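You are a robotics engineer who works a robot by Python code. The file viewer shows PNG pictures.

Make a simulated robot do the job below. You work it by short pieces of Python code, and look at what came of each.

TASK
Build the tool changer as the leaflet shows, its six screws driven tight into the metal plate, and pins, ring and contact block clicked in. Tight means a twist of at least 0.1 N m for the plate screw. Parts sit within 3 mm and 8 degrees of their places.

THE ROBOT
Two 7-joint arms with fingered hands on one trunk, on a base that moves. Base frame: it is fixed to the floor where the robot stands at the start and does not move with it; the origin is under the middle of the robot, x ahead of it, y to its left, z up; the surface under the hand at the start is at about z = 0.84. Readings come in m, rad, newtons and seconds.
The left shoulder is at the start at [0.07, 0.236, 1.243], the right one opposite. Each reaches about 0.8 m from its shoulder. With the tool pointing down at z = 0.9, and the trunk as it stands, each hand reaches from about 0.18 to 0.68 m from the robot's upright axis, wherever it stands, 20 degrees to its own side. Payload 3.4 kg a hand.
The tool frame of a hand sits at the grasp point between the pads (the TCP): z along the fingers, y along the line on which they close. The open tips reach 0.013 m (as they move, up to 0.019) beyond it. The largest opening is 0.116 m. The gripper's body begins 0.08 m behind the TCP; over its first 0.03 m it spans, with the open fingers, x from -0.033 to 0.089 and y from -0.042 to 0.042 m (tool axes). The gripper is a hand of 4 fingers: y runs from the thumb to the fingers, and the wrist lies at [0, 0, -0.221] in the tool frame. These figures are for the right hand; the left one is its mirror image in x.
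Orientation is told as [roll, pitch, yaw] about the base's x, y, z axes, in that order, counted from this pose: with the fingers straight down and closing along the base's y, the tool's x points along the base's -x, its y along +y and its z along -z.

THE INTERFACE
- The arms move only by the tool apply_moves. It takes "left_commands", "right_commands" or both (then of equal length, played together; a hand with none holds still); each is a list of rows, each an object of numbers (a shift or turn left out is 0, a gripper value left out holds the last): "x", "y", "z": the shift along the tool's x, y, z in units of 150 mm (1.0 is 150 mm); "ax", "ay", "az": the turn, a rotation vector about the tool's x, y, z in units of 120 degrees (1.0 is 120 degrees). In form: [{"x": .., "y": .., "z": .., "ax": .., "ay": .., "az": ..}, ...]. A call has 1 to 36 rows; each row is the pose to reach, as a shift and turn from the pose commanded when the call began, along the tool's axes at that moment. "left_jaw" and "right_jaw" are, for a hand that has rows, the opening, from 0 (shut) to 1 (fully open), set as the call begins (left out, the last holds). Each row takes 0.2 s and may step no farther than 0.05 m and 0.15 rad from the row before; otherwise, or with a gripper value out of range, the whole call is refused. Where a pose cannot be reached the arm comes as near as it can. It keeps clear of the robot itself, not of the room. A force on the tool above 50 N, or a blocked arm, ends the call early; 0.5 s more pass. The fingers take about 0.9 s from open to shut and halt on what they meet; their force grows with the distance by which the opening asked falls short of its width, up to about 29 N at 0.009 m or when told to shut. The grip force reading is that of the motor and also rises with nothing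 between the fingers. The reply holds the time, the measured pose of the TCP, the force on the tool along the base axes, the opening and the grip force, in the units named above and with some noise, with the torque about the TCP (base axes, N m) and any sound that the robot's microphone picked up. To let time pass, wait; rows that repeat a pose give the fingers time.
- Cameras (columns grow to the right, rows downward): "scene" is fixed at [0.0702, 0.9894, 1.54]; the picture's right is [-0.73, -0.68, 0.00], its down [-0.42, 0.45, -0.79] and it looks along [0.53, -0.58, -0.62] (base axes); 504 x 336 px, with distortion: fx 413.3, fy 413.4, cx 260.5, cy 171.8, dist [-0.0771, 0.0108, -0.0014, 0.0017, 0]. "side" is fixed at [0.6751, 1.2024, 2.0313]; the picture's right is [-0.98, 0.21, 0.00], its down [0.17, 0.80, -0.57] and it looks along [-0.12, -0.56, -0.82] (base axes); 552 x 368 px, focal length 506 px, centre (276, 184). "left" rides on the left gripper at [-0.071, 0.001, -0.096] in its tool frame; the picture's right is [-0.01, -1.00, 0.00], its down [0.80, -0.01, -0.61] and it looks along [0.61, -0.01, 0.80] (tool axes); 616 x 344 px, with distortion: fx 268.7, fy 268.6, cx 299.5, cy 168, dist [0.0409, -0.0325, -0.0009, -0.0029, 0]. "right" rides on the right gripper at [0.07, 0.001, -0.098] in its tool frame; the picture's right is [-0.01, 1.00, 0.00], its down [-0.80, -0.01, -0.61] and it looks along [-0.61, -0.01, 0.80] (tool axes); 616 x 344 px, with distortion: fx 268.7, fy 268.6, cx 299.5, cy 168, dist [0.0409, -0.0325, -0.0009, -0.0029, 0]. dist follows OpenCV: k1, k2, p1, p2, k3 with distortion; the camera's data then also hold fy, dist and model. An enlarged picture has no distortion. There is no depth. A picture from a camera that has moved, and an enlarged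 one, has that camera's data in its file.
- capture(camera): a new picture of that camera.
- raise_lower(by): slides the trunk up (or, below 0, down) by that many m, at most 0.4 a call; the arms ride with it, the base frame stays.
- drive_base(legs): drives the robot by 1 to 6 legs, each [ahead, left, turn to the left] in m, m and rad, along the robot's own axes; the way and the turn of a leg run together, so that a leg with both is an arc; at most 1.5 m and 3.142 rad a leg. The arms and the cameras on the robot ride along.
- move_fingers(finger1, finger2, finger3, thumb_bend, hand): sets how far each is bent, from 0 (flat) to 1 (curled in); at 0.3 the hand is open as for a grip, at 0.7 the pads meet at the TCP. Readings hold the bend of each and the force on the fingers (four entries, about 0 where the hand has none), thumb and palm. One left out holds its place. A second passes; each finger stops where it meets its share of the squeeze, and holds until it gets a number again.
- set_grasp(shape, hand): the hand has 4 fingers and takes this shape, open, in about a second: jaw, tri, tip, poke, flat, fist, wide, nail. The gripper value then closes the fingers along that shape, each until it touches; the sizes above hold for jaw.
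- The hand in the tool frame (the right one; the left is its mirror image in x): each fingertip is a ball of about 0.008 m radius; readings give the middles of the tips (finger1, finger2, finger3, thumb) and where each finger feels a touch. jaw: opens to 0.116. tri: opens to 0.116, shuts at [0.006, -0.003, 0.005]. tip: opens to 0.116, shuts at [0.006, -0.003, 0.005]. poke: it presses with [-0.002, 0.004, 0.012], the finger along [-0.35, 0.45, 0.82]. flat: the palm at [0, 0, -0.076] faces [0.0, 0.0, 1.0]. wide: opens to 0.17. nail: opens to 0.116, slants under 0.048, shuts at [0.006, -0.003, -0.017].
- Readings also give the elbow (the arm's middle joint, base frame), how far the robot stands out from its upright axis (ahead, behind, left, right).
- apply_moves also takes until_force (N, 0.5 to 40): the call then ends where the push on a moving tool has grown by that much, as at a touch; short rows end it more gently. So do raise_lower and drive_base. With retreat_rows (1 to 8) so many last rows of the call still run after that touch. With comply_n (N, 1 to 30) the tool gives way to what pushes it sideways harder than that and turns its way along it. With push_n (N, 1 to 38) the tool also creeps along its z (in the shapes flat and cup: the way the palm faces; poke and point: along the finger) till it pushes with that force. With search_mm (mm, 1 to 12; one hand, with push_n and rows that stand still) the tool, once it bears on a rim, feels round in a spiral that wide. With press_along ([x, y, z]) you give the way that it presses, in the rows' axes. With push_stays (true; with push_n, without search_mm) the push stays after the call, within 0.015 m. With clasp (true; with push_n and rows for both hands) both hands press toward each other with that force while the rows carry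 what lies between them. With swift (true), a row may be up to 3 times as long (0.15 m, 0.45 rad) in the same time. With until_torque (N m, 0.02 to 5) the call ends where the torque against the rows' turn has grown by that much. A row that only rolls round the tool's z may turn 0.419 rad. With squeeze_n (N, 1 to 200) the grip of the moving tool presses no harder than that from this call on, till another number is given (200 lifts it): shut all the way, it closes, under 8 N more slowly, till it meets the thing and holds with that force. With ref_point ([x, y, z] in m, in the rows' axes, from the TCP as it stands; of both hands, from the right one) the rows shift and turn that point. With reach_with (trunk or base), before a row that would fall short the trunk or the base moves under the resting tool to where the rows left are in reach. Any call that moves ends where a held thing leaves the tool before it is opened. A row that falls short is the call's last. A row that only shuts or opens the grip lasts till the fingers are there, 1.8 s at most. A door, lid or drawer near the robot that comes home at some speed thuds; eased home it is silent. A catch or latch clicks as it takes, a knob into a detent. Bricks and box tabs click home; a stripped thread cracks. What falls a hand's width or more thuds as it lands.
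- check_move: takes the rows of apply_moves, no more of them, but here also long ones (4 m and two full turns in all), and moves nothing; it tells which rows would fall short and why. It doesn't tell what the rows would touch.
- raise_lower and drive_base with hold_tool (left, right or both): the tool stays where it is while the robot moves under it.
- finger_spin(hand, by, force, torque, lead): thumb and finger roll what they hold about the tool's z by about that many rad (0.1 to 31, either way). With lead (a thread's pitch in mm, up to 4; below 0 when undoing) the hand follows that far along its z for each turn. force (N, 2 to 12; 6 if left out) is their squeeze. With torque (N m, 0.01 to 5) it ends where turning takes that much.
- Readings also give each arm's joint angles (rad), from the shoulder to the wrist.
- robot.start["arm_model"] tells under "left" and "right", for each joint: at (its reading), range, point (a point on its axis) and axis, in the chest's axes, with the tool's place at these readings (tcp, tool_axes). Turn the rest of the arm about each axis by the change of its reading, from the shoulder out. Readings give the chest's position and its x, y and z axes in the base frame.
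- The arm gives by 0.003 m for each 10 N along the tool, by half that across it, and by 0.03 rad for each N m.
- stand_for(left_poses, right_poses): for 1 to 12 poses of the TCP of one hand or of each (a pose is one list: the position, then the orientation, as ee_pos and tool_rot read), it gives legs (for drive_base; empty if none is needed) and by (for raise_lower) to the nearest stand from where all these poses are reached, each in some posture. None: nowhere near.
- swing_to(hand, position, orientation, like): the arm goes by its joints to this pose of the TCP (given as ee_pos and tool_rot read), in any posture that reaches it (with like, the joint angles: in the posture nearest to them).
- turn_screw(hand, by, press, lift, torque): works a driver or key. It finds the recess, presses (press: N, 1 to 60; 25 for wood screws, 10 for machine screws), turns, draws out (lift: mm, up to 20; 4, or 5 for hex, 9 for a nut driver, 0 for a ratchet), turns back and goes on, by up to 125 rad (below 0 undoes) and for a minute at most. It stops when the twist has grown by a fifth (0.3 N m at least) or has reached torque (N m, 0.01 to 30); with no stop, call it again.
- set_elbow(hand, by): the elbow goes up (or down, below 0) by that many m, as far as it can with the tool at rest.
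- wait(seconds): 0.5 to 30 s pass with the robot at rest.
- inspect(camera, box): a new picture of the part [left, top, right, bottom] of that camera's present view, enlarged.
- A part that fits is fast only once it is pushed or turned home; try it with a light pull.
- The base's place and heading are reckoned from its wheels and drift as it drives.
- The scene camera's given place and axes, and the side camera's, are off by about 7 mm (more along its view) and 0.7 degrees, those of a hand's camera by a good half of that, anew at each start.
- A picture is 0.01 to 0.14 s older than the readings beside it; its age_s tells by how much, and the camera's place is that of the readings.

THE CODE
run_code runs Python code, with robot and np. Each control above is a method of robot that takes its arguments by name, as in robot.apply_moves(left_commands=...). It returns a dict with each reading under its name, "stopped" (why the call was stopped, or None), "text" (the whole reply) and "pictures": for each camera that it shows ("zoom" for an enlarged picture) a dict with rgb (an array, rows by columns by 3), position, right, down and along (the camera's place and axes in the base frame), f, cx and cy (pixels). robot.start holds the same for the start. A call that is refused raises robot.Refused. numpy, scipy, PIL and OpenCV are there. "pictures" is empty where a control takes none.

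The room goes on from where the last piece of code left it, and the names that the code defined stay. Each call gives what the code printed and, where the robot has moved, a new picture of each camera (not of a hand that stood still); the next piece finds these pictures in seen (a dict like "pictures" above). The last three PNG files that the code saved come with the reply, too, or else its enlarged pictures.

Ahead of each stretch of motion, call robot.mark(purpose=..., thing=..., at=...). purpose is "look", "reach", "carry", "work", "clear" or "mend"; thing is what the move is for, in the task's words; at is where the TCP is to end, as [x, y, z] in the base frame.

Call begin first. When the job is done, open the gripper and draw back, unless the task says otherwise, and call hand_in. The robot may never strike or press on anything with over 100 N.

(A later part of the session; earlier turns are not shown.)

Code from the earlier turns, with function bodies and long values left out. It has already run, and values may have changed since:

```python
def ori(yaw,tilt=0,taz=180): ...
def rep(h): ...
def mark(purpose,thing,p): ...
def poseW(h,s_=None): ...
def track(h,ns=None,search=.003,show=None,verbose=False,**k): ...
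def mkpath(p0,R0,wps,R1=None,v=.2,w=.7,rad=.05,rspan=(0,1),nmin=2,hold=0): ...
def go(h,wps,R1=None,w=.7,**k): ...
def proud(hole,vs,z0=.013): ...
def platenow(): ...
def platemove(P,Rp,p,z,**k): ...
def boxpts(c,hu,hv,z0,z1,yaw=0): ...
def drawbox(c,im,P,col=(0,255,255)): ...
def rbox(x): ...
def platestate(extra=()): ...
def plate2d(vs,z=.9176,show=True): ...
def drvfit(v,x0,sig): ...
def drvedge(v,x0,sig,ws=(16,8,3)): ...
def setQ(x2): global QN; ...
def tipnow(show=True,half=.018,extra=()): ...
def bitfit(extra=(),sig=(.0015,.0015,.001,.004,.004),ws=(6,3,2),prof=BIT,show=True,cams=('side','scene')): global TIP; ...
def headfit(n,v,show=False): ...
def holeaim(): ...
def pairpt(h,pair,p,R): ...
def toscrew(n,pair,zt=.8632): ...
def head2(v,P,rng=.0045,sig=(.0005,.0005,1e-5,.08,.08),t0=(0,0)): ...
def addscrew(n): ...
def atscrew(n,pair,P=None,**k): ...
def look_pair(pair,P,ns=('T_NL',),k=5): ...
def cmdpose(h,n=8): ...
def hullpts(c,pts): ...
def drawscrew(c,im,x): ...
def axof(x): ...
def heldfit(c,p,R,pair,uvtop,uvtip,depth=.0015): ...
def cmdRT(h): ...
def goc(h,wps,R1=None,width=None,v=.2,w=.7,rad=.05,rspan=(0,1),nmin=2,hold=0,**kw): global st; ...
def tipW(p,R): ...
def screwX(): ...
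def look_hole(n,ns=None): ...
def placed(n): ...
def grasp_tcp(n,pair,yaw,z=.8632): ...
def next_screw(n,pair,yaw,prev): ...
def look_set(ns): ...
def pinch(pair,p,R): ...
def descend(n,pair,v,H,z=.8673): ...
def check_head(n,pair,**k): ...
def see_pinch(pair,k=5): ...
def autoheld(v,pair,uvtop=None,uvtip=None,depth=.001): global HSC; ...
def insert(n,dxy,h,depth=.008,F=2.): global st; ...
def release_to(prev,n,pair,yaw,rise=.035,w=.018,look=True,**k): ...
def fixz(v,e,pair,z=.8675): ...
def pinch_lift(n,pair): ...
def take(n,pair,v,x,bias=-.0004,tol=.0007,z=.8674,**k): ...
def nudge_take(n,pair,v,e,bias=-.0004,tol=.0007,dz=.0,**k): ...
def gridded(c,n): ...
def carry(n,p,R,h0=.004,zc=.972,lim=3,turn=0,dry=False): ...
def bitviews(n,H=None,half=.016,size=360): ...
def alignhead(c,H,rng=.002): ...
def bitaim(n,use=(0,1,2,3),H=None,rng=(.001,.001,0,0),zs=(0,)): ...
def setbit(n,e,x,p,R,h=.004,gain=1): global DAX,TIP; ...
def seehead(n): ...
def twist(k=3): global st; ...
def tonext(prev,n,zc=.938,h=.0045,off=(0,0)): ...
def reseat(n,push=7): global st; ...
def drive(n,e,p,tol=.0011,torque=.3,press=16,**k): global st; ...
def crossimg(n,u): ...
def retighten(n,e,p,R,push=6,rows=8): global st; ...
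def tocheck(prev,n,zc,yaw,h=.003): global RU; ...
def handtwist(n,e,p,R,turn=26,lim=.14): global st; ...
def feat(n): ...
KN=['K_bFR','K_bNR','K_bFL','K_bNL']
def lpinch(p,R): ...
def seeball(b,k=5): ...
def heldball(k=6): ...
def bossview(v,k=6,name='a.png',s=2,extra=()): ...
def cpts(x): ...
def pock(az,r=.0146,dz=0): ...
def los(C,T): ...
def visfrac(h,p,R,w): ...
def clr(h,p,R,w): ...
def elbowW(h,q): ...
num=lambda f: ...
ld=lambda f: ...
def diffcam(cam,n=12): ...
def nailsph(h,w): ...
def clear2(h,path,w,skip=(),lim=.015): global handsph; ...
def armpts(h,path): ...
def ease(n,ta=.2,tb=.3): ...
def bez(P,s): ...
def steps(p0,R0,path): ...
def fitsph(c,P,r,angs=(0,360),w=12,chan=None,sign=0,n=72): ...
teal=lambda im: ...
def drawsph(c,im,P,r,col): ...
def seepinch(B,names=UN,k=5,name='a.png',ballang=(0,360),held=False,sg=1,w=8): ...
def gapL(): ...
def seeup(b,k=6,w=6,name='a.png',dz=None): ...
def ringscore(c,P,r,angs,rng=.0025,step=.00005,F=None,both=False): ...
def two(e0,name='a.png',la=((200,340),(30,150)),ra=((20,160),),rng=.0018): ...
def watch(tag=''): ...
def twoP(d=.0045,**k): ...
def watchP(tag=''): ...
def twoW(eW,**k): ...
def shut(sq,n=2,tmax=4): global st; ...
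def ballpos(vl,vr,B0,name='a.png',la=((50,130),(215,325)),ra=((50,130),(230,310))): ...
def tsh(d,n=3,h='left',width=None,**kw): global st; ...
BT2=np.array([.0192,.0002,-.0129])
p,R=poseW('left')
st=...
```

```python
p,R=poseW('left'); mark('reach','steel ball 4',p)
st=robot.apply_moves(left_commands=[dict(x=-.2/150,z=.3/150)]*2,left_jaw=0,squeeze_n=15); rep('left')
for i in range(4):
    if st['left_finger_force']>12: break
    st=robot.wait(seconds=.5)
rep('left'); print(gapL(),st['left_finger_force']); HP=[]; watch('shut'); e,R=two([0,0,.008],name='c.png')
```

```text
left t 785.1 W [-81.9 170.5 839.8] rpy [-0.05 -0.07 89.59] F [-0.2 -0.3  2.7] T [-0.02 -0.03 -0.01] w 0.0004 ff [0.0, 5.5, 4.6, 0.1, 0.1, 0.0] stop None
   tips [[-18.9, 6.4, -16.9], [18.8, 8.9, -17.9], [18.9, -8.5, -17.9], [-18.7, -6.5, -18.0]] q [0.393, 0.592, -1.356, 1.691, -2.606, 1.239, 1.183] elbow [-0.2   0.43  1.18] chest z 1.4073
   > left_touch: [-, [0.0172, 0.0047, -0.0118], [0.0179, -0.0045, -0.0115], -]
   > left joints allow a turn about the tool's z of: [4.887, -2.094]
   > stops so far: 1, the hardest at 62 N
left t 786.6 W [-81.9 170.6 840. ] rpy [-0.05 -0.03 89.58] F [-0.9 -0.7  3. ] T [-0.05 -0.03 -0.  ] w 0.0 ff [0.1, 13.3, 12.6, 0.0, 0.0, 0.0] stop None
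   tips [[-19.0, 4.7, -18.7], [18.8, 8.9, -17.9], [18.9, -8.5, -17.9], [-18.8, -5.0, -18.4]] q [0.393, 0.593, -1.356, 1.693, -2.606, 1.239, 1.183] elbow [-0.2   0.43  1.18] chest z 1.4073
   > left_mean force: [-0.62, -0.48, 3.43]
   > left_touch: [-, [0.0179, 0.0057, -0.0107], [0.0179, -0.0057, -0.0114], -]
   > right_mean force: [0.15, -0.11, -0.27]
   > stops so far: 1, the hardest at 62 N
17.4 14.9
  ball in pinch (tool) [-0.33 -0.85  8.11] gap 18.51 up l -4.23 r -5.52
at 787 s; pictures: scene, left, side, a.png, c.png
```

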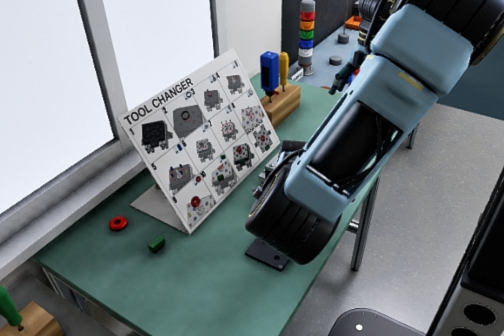

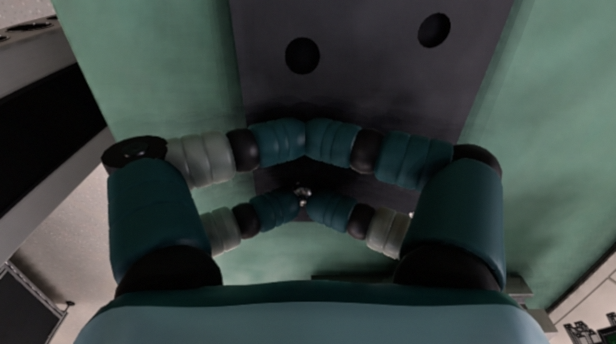

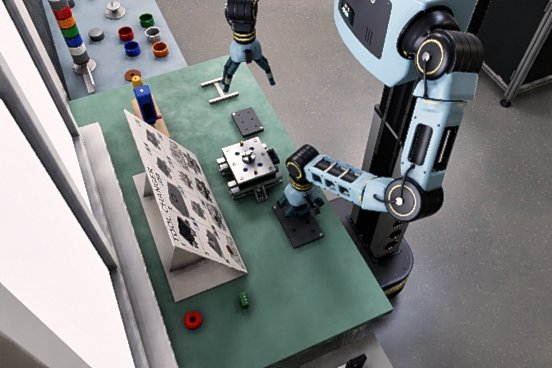

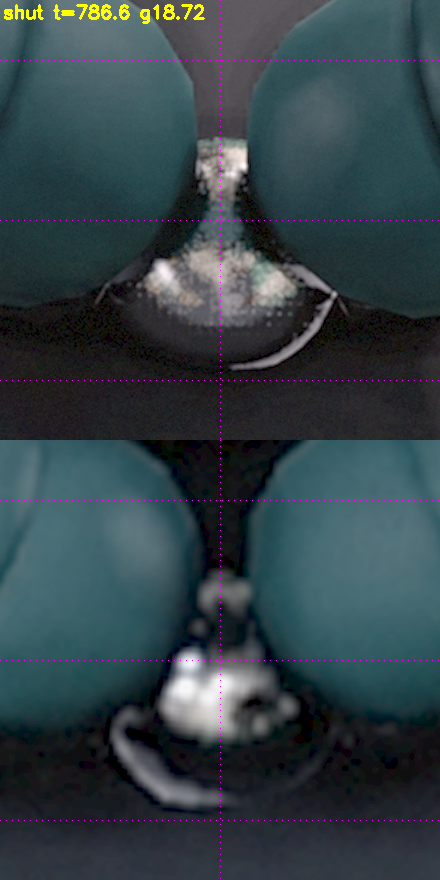

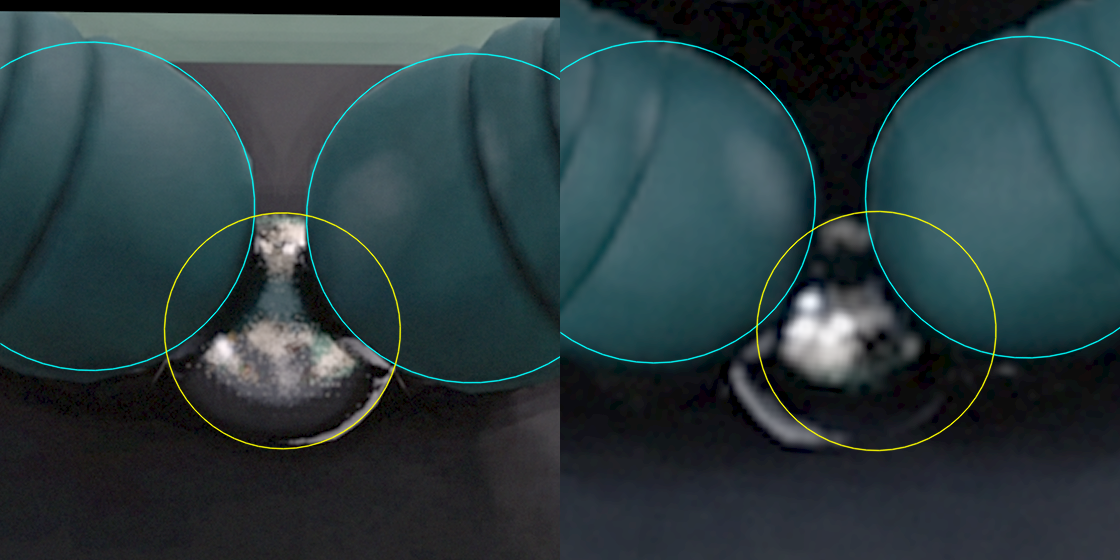

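```python
p,R=poseW('left'); mark('carry','steel ball 4',p+np.array([0,.016,.005]))
tsh([0,0,-.0068],5)
print(gapL()); watch('lift')
```

```text
left t 788.0 W [-81.7 171.1 847.4] rpy [-0.13 -0.22 89.72] F [-0.1 -0.5 -0.9] T [ 0.01  0.04 -0.  ] w 0.0 ff [0.0, 12.8, 12.7, 0.0, 0.0, 0.0] stop None
   tips [[-19.0, 4.7, -18.7], [19.4, 9.1, -16.7], [18.9, -8.5, -17.9], [-18.8, -5.0, -18.4]] q [0.396, 0.602, -1.353, 1.719, -2.604, 1.258, 1.19] elbow [-0.2   0.43  1.19] chest z 1.4073
   > left_touch: [-, [0.0179, 0.0056, -0.0097], [0.0178, -0.0065, -0.0105], -]
   > left joints allow a turn about the tool's z of: [4.887, -2.094]
   > stops so far: 1, the hardest at 62 N
17.6
at 788 s; pictures: scene, left, side, a.png
```

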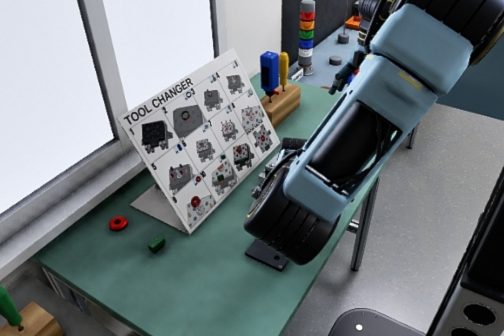

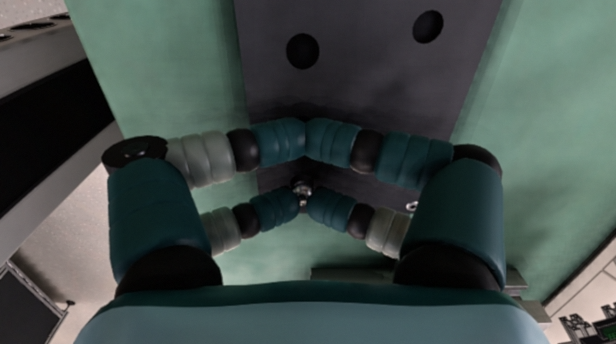

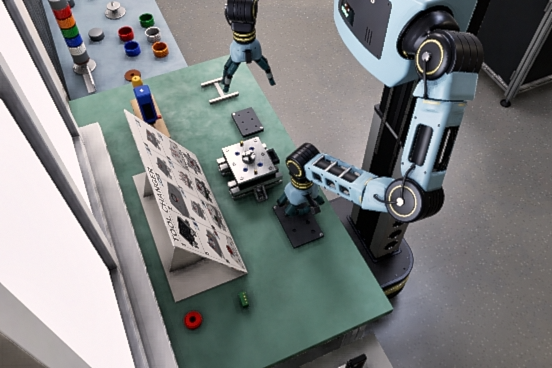

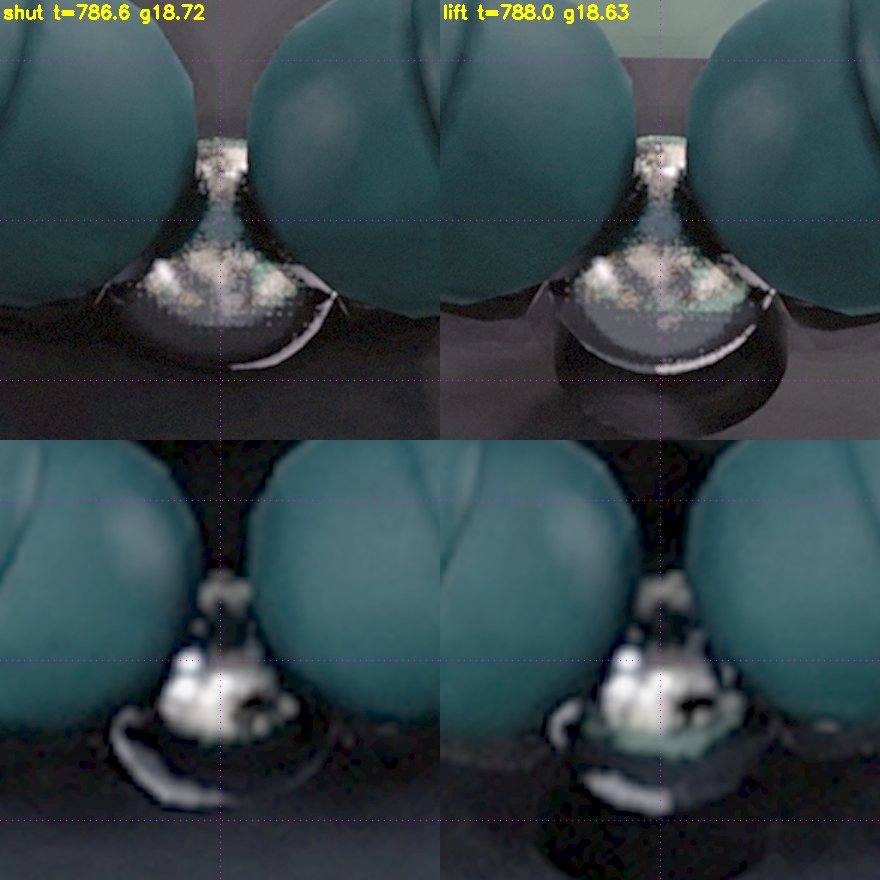

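```python
arc=[(-.3,-.8),(-1.8,-1.4),(-4.5,-1.6),(-8,-1.6),(-11.5,-1.5),(-14.2,-1.1),(-15.6,-.4),(-16,.4),(-16,1.1),(-16,1.5),(-16,1.5),(-16,1.5)]
st=robot.apply_moves(left_commands=[dict(x=a/150,z=b/150) for a,b in arc]); rep('left')
watch('flat')
```

```text
left t 791.3 W [-81.  185.2 845.6] rpy [ 0.   -0.2  89.71] F [-0.7  0.8 -0. ] T [0.   0.02 0.02] w 0.0 ff [0.0, 12.9, 12.7, 0.0, 0.1, 0.1] stop None
   tips [[-19.0, 4.7, -18.7], [19.4, 9.1, -16.7], [18.9, -8.5, -17.9], [-18.8, -5.0, -18.4]] q [0.389, 0.644, -1.346, 1.735, -2.594, 1.237, 1.175] elbow [-0.2   0.44  1.19] chest z 1.4076
   > left_mean force: [-0.18, -0.17, -0.01]
   > left_touch: [-, [0.0183, 0.0057, -0.0102], [0.0179, -0.0064, -0.0102], -]
   > right_mean force: [-0.05, 0.08, -0.07]
   > left joints allow a turn about the tool's z of: [4.887, -2.094]
   > stops so far: 1, the hardest at 62 N
at 791 s; pictures: scene, left, side, a.png
```

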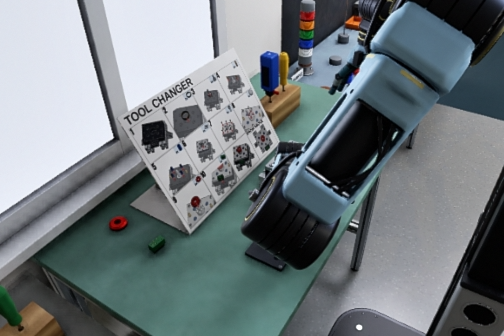

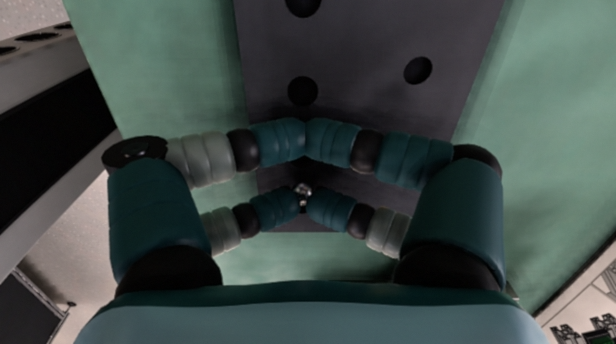

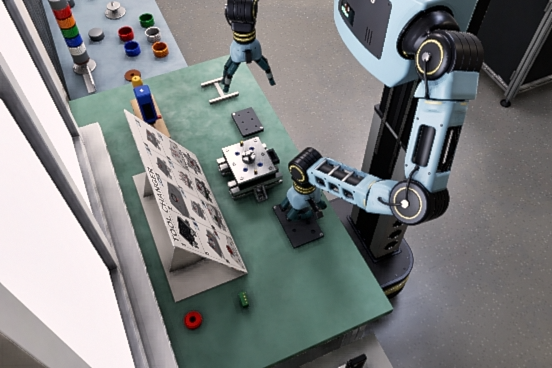

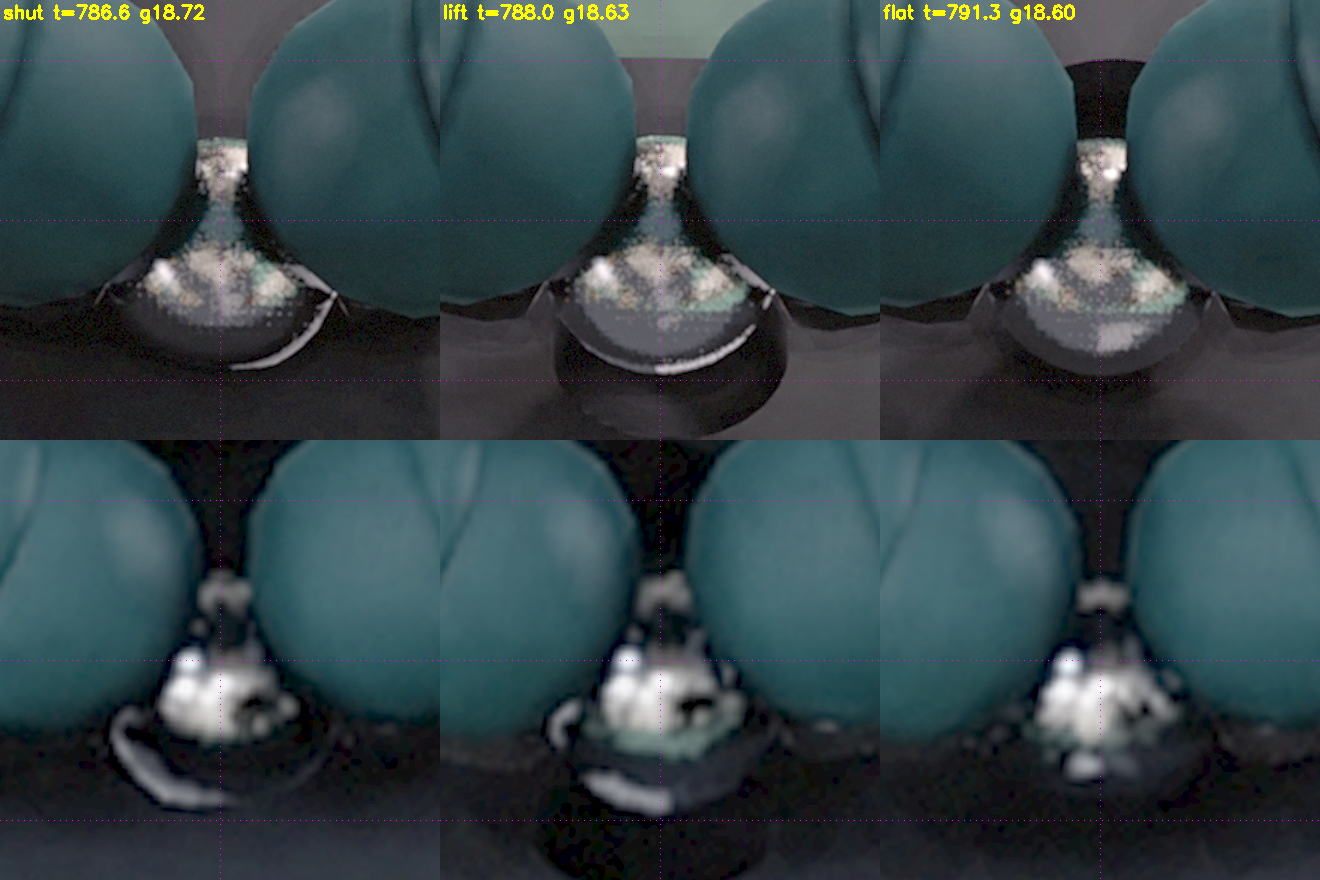

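```python
st=robot.apply_moves(left_commands=[dict(z=b/150) for b in (.4,.7,.7,.7)]); rep('left')
```

```text
left t 792.2 W [-81.3 185.2 845.6] rpy [-0.02 -0.22 89.65] F [ 0.2  0.7 -0.4] T [-0.05 -0.01 -0.02] w 0.0 ff [0.0, 12.8, 12.7, 0.1, 0.1, 0.1] stop None
   tips [[-19.0, 4.7, -18.7], [19.4, 9.1, -16.7], [18.9, -8.5, -17.9], [-18.8, -5.0, -18.4]] q [0.389, 0.641, -1.346, 1.73, -2.594, 1.236, 1.173] elbow [-0.2   0.44  1.19] chest z 1.4076
   > left_mean force: [-0.02, -0.35, -0.33]
   > left_touch: [-, [0.0175, 0.0062, -0.01], [0.0177, -0.0048, -0.0088], -]
   > right_mean force: [0.04, -0.05, -0.05]
   > left joints allow a turn about the tool's z of: [4.887, -2.094]
   > stops so far: 1, the hardest at 62 N
at 792 s; pictures: scene, side
```

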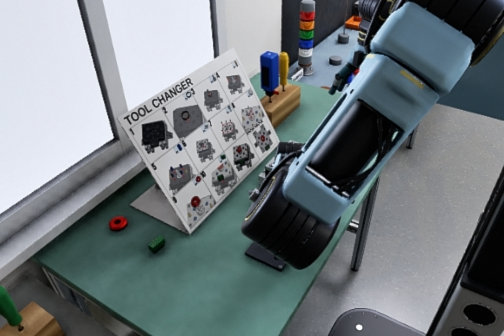

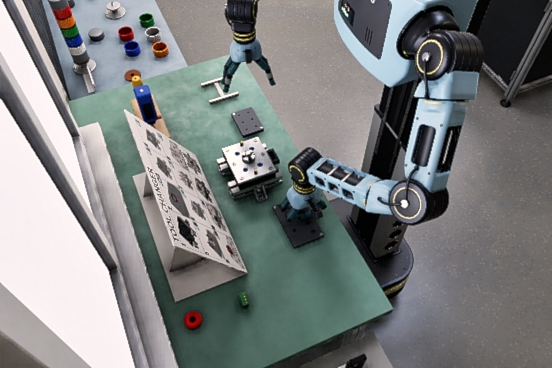

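```python
st=robot.apply_moves(left_commands=[dict(z=b/150) for b in (.4,.7,.7,.7)]); rep('left'); watch('flat2')
```

```text
left t 793.1 W [-80.6 185.8 844.9] rpy [-0.13 -0.07 89.65] F [0.5 0.9 3.8] T [-0.07 -0.03  0.02] w 0.0 ff [0.0, 13.3, 13.9, 0.0, 0.0, 0.0] stop None
   tips [[-19.0, 4.7, -18.7], [19.4, 9.1, -16.7], [18.9, -8.5, -17.9], [-18.8, -5.0, -18.4]] q [0.389, 0.644, -1.346, 1.731, -2.594, 1.232, 1.173] elbow [-0.2   0.44  1.19] chest z 1.4077
   > left_mean force: [-0.2, 0.34, 3.23]
   > left_touch: [-, [0.0181, 0.0067, -0.0102], [0.017, -0.0056, -0.0095], -]
   > right_mean force: [0.28, 0.35, -0.01]
   > left joints allow a turn about the tool's z of: [4.887, -2.094]
   > stops so far: 1, the hardest at 62 N
at 793 s; pictures: scene, side, a.png
```

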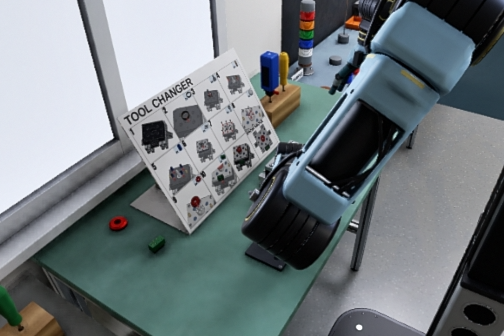

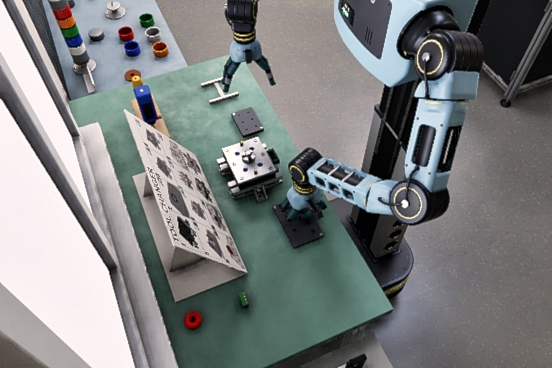

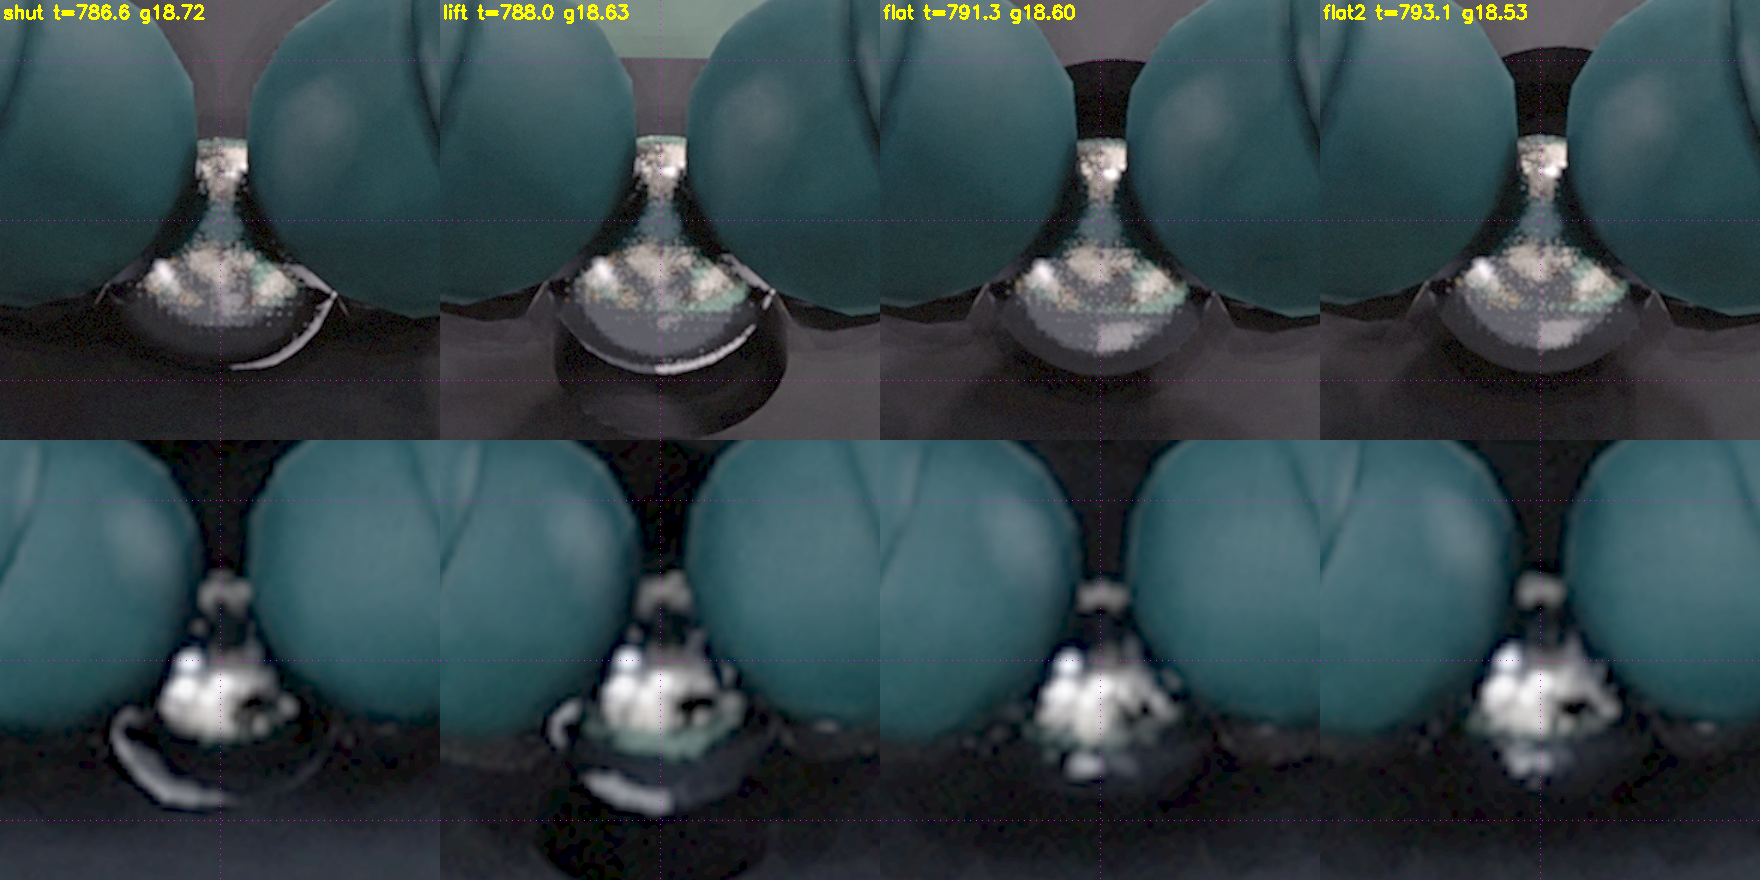

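```python
st=robot.apply_moves(left_commands=[dict(z=b/150) for b in (-.5,-.5,-.5)]); rep('left')
fz=st['left_mean force'][2]
p,R=poseW('left'); mark('reach','steel ball 4',p+np.array([0,0,-.0038]))
tsh([-.0003,0,.0041-.0003*max(fz,0)],3,width=.0135)
e,R=two([0,0,.004])
```

```text
left t 793.8 W [-80.8 185.9 845. ] rpy [-0.09 -0.13 89.66] F [1.4 0.4 1.6] T [-0.04  0.01  0.01] w 0.0 ff [0.0, 12.9, 13.4, 0.0, 0.0, 0.0] stop None
   tips [[-19.0, 4.7, -18.7], [19.4, 9.1, -16.7], [18.9, -8.5, -17.9], [-18.8, -5.0, -18.4]] q [0.389, 0.644, -1.346, 1.733, -2.595, 1.234, 1.173] elbow [-0.2   0.44  1.19] chest z 1.4076
   > left_mean force: [0.74, 0.68, 1.76]
   > left_touch: [-, [0.0182, 0.0058, -0.0101], [0.0176, -0.006, -0.0097], -]
   > right_mean force: [0.19, -0.12, -0.26]
   > left joints allow a turn about the tool's z of: [4.887, -2.094]
   > stops so far: 1, the hardest at 62 N
left t 795.5 W [-80.4 187.6 841.7] rpy [-0.08 -0.14 89.6 ] F [-0.5 -0.4 -0.6] T [-0.01  0.02 -0.01] w 0.0137 ff [0.0, 0.0, 0.0, 0.0, 0.0, 0.1] stop None
   tips [[-19.4, 15.2, -16.9], [18.6, 15.1, -17.9], [19.7, -14.7, -16.9], [-18.7, -15.2, -17.2]] q [0.386, 0.642, -1.347, 1.719, -2.595, 1.223, 1.169] elbow [-0.2   0.44  1.19] chest z 1.4076
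   > left joints allow a turn about the tool's z of: [4.887, -2.094]
   > stops so far: 1, the hardest at 62 N
  ball in pinch (tool) [-0.15  1.73  4.59] gap 30.29 up l -2.38 r -3.28
at 795 s; pictures: scene, left, side, a.png
```

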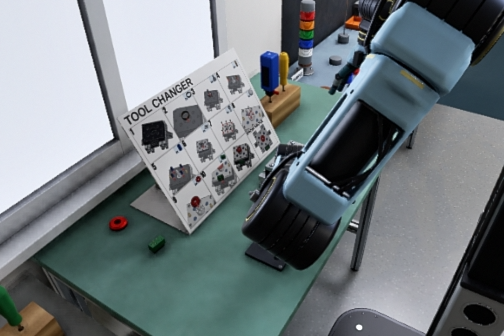

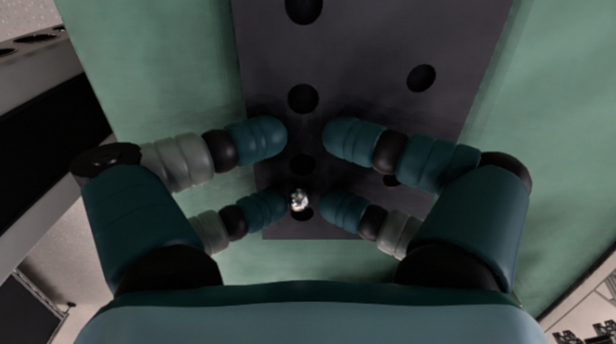

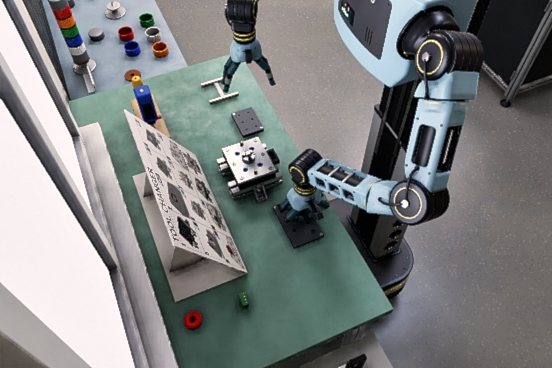

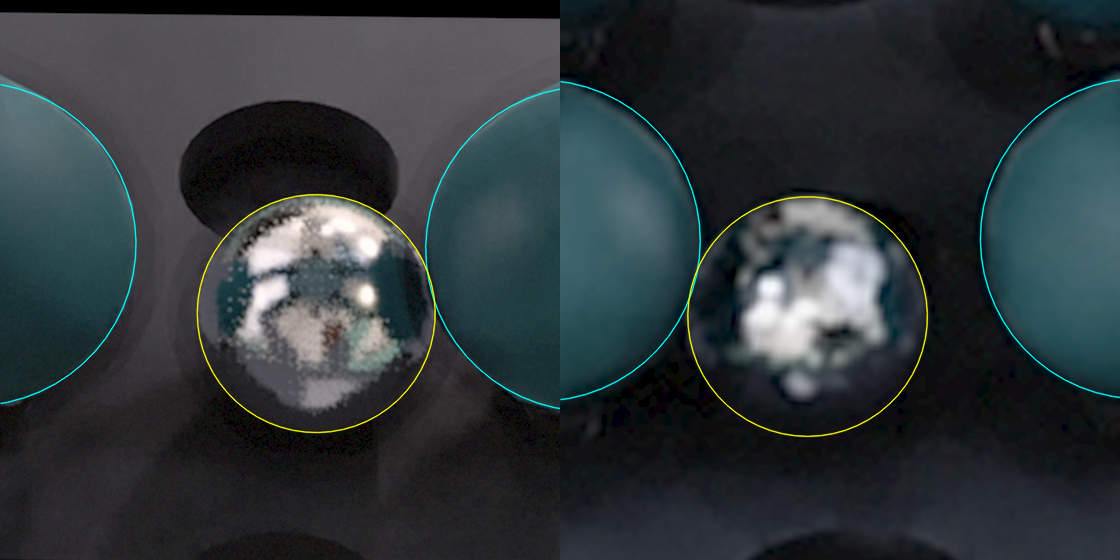

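```python
tsh([0,.001,.0008],2)
e,R=two([0,.0007,.0038],name='b.png')
if -.0006<e[0]<.0007 and e[2]<.0042:
    shut(5); print(gapL()); HP=[]; watch('shut')
```

```text
left t 796.1 W [-80.9 187.6 841.3] rpy [-0.1  -0.16 89.6 ] F [ 0.3  0.3 -0.1] T [ 0.01 -0.    0.01] w 0.0137 ff [0.1, 0.0, 0.0, 0.0, 0.1, 0.0] stop None
   tips [[-19.4, 15.2, -16.9], [18.6, 15.1, -17.9], [19.7, -14.7, -16.9], [-18.7, -15.2, -17.2]] q [0.386, 0.641, -1.347, 1.719, -2.597, 1.223, 1.169] elbow [-0.2   0.43  1.19] chest z 1.4076
   > left joints allow a turn about the tool's z of: [4.887, -2.094]
   > stops so far: 1, the hardest at 62 N
  ball in pinch (tool) [-0.17  1.23  4.26] gap 30.29 up l -2.22 r -3.01
at 796 s; pictures: scene, side, b.png
```

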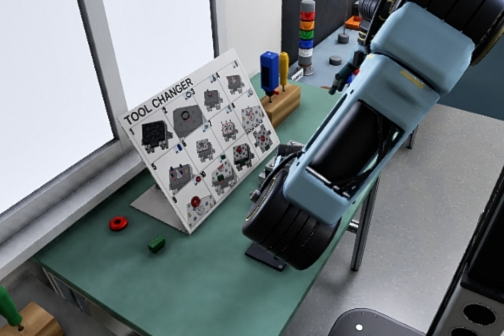

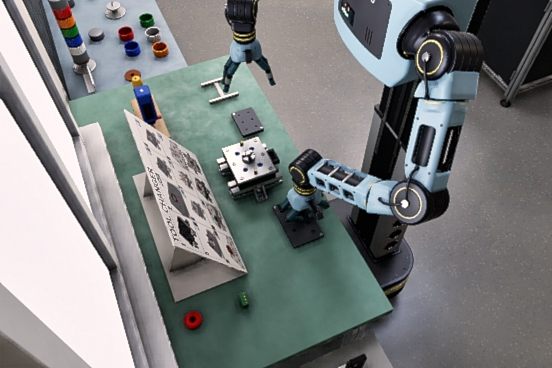

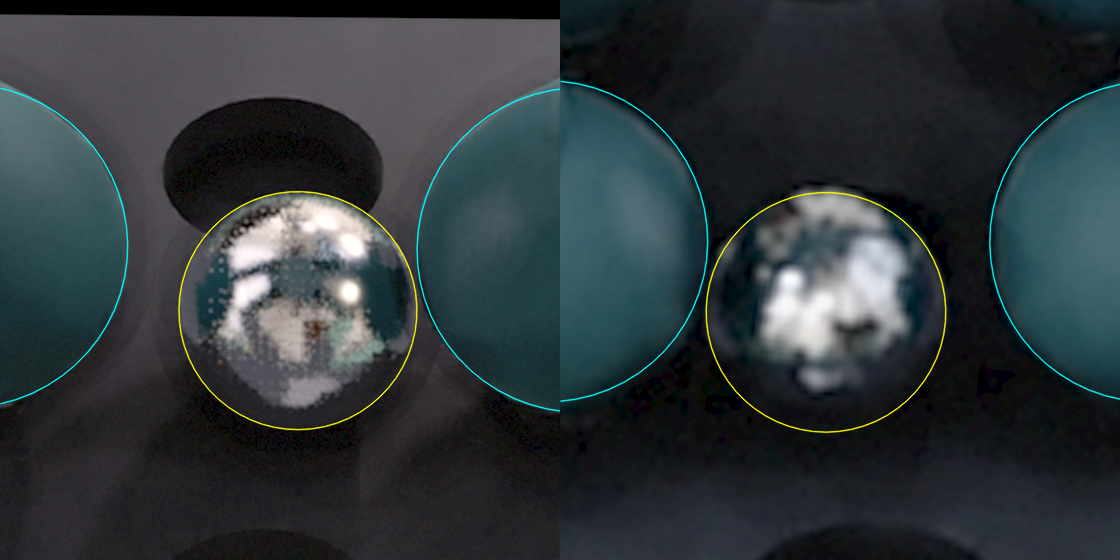

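```python
tsh([0,.0006,.0006],2)
e,R=two([0,.0005,.0036],name='b.png')
if -.0007<e[0]<.0008 and e[2]<.0042:
    shut(5); print(gapL()); HP=[]; watch('shut')
```

```text
left t 796.7 W [-81.9 187.3 841.7] rpy [-0.03 -0.29 89.65] F [-0.1 -0.6  0.8] T [-0.03  0.01  0.01] w 0.0137 ff [0.0, 0.0, 0.0, 0.1, 0.0, 0.0] stop None
   tips [[-19.4, 15.2, -16.9], [18.6, 15.1, -17.9], [19.7, -14.7, -16.9], [-18.7, -15.2, -17.2]] q [0.384, 0.641, -1.349, 1.719, -2.599, 1.223, 1.171] elbow [-0.2   0.43  1.19] chest z 1.4076
   > left joints allow a turn about the tool's z of: [4.887, -2.094]
   > stops so far: 1, the hardest at 62 N
  ball in pinch (tool) [-0.26  0.9   4.11] gap 30.29 up l -2.18 r -2.86
left t 798.1 W [-82.2 187.3 841.4] rpy [-0.03 -0.27 89.64] F [ 0.3 -0.1  0.8] T [ 0.01 -0.    0.01] w 0.0011 ff [0.0, 5.5, 5.7, 0.1, 0.1, 0.0] stop None
   tips [[-18.4, 6.4, -19.6], [19.6, 11.8, -17.2], [19.4, -10.9, -15.5], [-18.6, -5.7, -17.9]] q [0.384, 0.641, -1.349, 1.717, -2.599, 1.222, 1.171] elbow [-0.2   0.43  1.19] chest z 1.4076
   > left_mean force: [0.23, -0.07, 0.56]
   > left_touch: [-, [0.0182, 0.0058, -0.0158], [0.0177, -0.0053, -0.016], -]
   > right_mean force: [0.09, -0.11, 0.04]
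   > left joints allow a turn about the tool's z of: [4.887, -2.094]
   > stops so far: 1, the hardest at 62 N
left t 798.1 W [-82.2 187.3 841.4] rpy [-0.03 -0.27 89.64] F [ 0.3 -0.1  0.8] T [ 0.01 -0.    0.01] w 0.0011 ff [0.0, 5.5, 5.7, 0.1, 0.1, 0.0] stop None
   tips [[-18.4, 6.4, -19.6], [19.6, 11.8, -17.2], [19.4, -10.9, -15.5], [-18.6, -5.7, -17.9]] q [0.384, 0.641, -1.349, 1.717, -2.599, 1.222, 1.171] elbow [-0.2   0.43  1.19] chest z 1.4076
   > left_mean force: [0.23, -0.07, 0.56]
   > left_touch: [-, [0.0182, 0.0058, -0.0158], [0.0177, -0.0053, -0.016], -]
   > right_mean force: [0.09, -0.11, 0.04]
   > left joints allow a turn about the tool's z of: [4.887, -2.094]
   > stops so far: 1, the hardest at 62 N
  motor 4.9
22.7
at 798 s; pictures: scene, left, side, b.png, a.png
```

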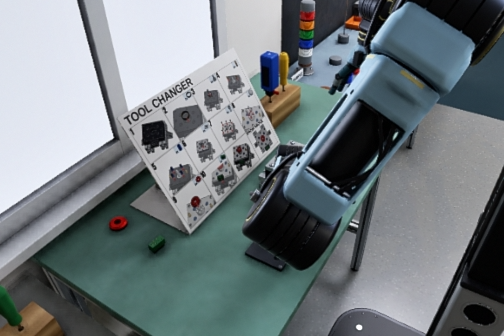

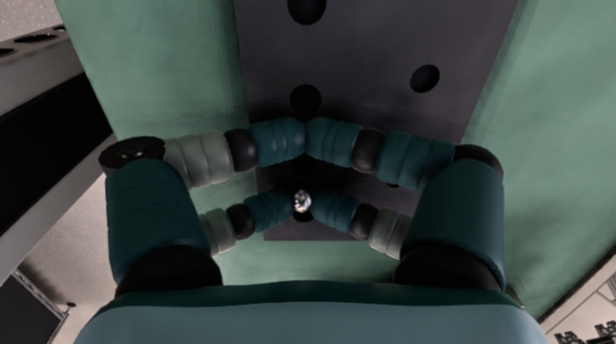

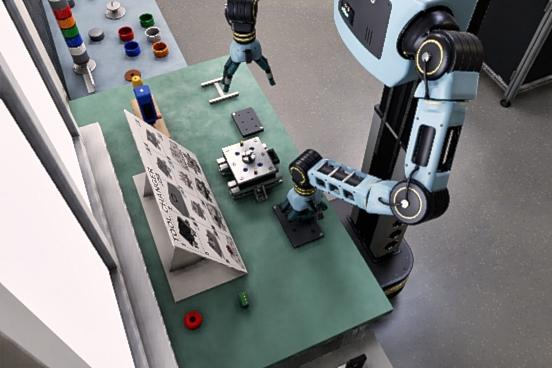

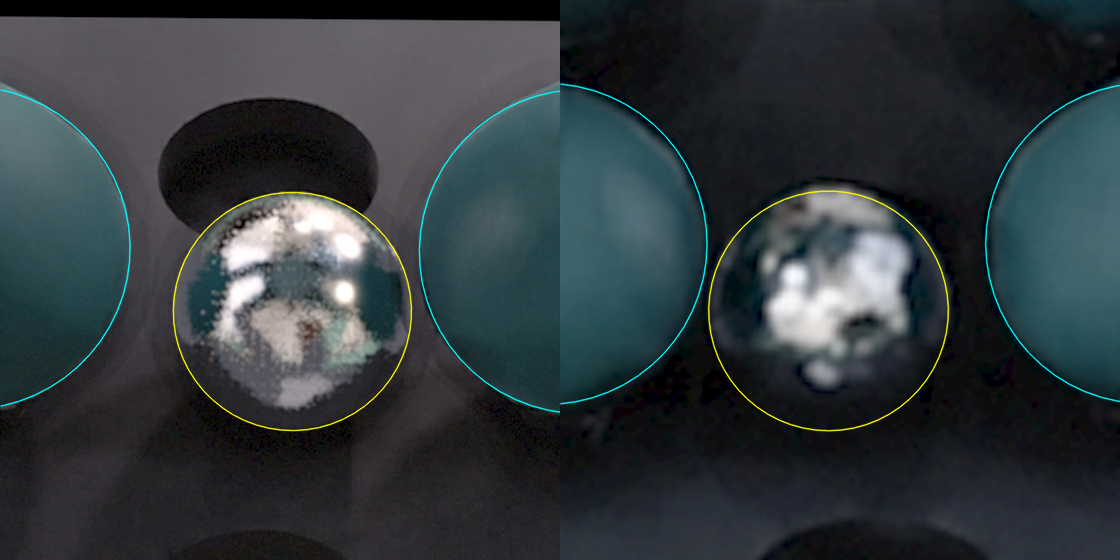

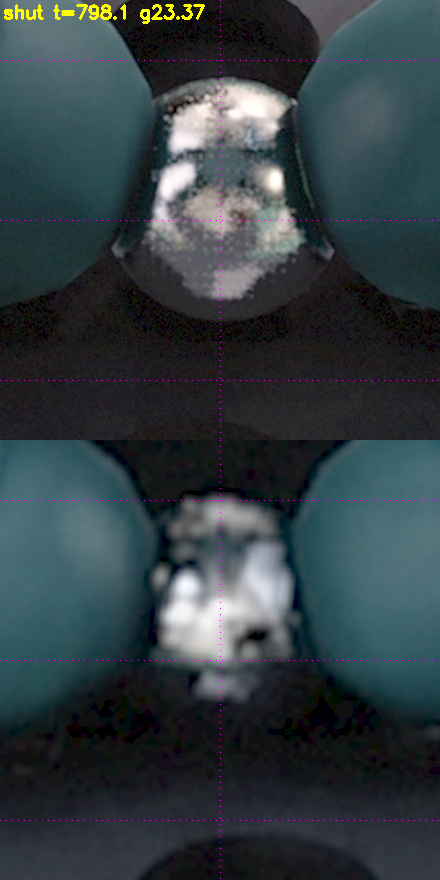

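```python
p,R=poseW('left'); mark('carry','steel ball 4',p+np.array([0,0,.008]))
st=robot.apply_moves(left_commands=[dict(z=-z/.15) for z in (.001,.004,.007,.008)]); rep('left'); print(gapL())
watch('lift8')
p,R=poseW('left'); R1=ori(179.5,0,0)
Bt=pock(0,.0158); Bt[2]=.960; tgt=Bt-R1@BT2
w0=p+np.array([0,0,.055]); w1=np.array([-.055,.125,.958]); w2=tgt+np.array([-.002,.02,.009])
go('left',[w0,w1,w2,tgt],R1,v=.06,w=.4,rspan=(.15,.9),check=True)
path=mkpath(p,R,[w0,w1,w2,tgt],R1,.06,.4,.05,(.15,.9),2,0); c=clear2('left',path,.006); print(tgt)
```

```text
left t 799.3 W [-83.6 186.  847.5] rpy [-0.07 -0.17 89.68] F [-0.2 -0.7 -0.5] T [-0.02  0.    0.03] w 0.001 ff [0.1, 5.2, 5.1, 0.1, 0.1, 0.0] stop None
   tips [[-18.4, 6.4, -19.6], [19.6, 11.8, -17.2], [19.4, -10.9, -15.5], [-18.6, -5.7, -17.9]] q [0.387, 0.651, -1.344, 1.745, -2.595, 1.239, 1.176] elbow [-0.2   0.44  1.19] chest z 1.4076
   > left_touch: [-, [0.0183, 0.0066, -0.0158], [0.0185, -0.0049, -0.0155], -]
   > left joints allow a turn about the tool's z of: [4.887, -2.094]
   > stops so far: 1, the hardest at 62 N
22.7
28 rows every row is in reach
left fingertips at the last pose, as now bent (base frame): [[0.548, 0.331, 0.967], [0.587, 0.333, 0.965], [0.582, 0.355, 0.965], [0.546, 0.343, 0.966]]
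  clearance {'rod': (12.7, 1.0, -17), 'utray': (11.4, 0.0, -17), 'balls': (3.4, 0.0, -17)}
[-0.0025  0.      0.9471]
at 799 s; pictures: scene, left, side, a.png
```

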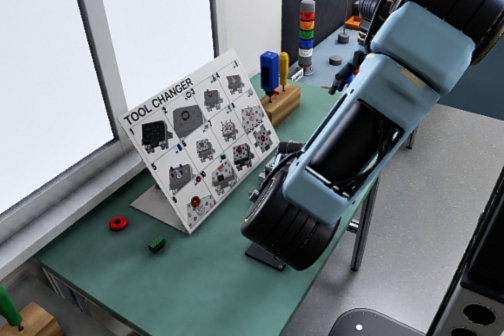

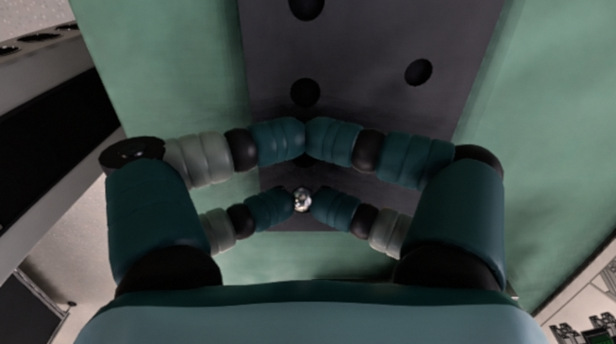

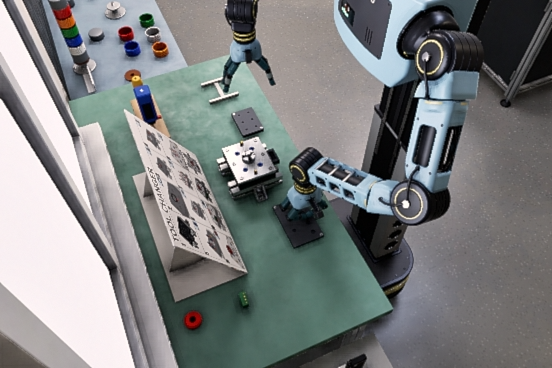

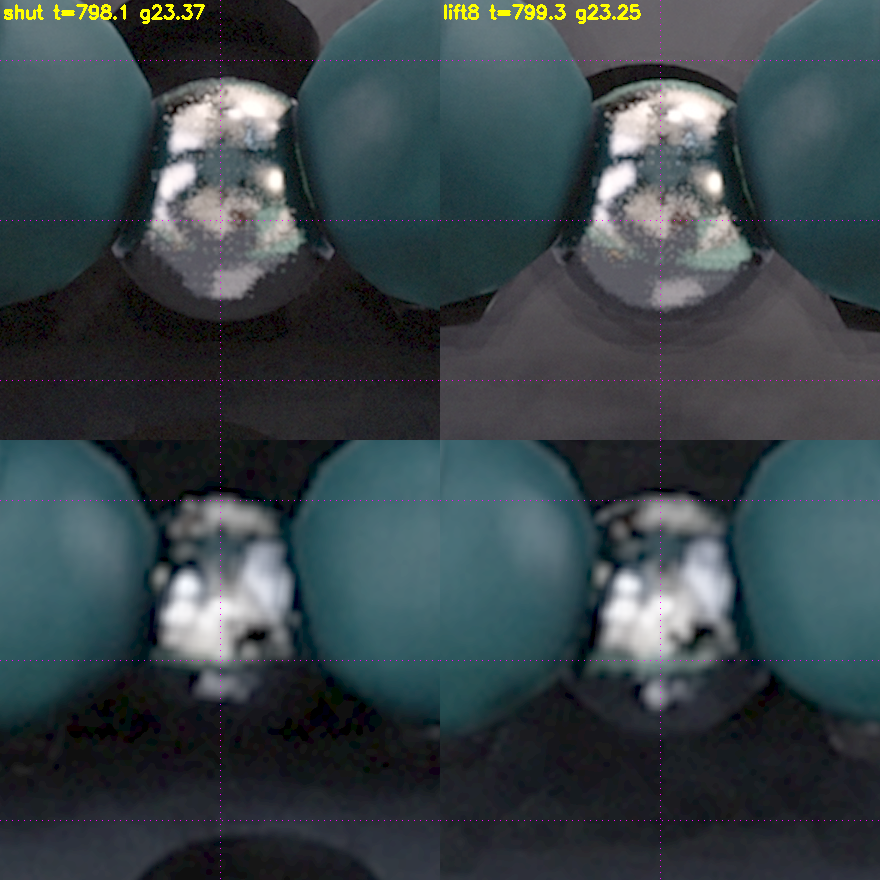

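```python
mark('carry','steel ball 4',tgt)
go('left',[w0,w1,w2,tgt],R1,v=.06,w=.4,rspan=(.15,.9))
watch('hover')
vl,pl,Rl=track('left',KN); vr,pr,Rr=track('right',KN)
B0=pl+Rl@np.array([.0187,.0002,-.0125]); print(np.round(B0*1000,2),pock(0)); B=ballpos(vl,vr,B0,name='b.png'); print(np.round(B*1000,2))
```

```text
left t 805.2 W [ -1.8   0.3 947.5] rpy [ -0.05   0.   179.35] F [0.2 0.7 0.3] T [ 0.04 -0.02  0.02] w 0.001 ff [0.0, 5.0, 4.8, 0.0, 0.0, 0.1] stop None
   tips [[-18.4, 6.4, -19.6], [19.6, 11.8, -17.2], [19.4, -10.9, -15.5], [-18.6, -5.7, -17.9]] q [0.555, 0.01, -1.152, 1.388, -2.637, 1.616, 2.686] elbow [-0.14  0.27  1.18] chest z 1.4061
   > left_touch: [-, [0.0184, 0.0058, -0.0149], [0.0179, -0.0046, -0.0154], -]
   > left joints allow a turn about the tool's z of: [6.109, -0.349]
   > stops so far: 1, the hardest at 62 N
  seen left 2 [ -1.25   0.81 947.58] [ -0.06   0.01 179.34] d [ 0.4  0.6  0.1  0.2 -0.1 -0.2]
  seen right 3 [ -75.6  -176.46 1028.91] [-0.24 -7.8  77.65] d [-0.2 -0.1  0.   0.   0.4  0.3]
[ 17.44   0.38 960.08] [ 0.0155 -0.0003  0.936 ]
[ 17.77  -0.19 958.41]
at 805 s; pictures: scene, left, side, a.png, b.png
```

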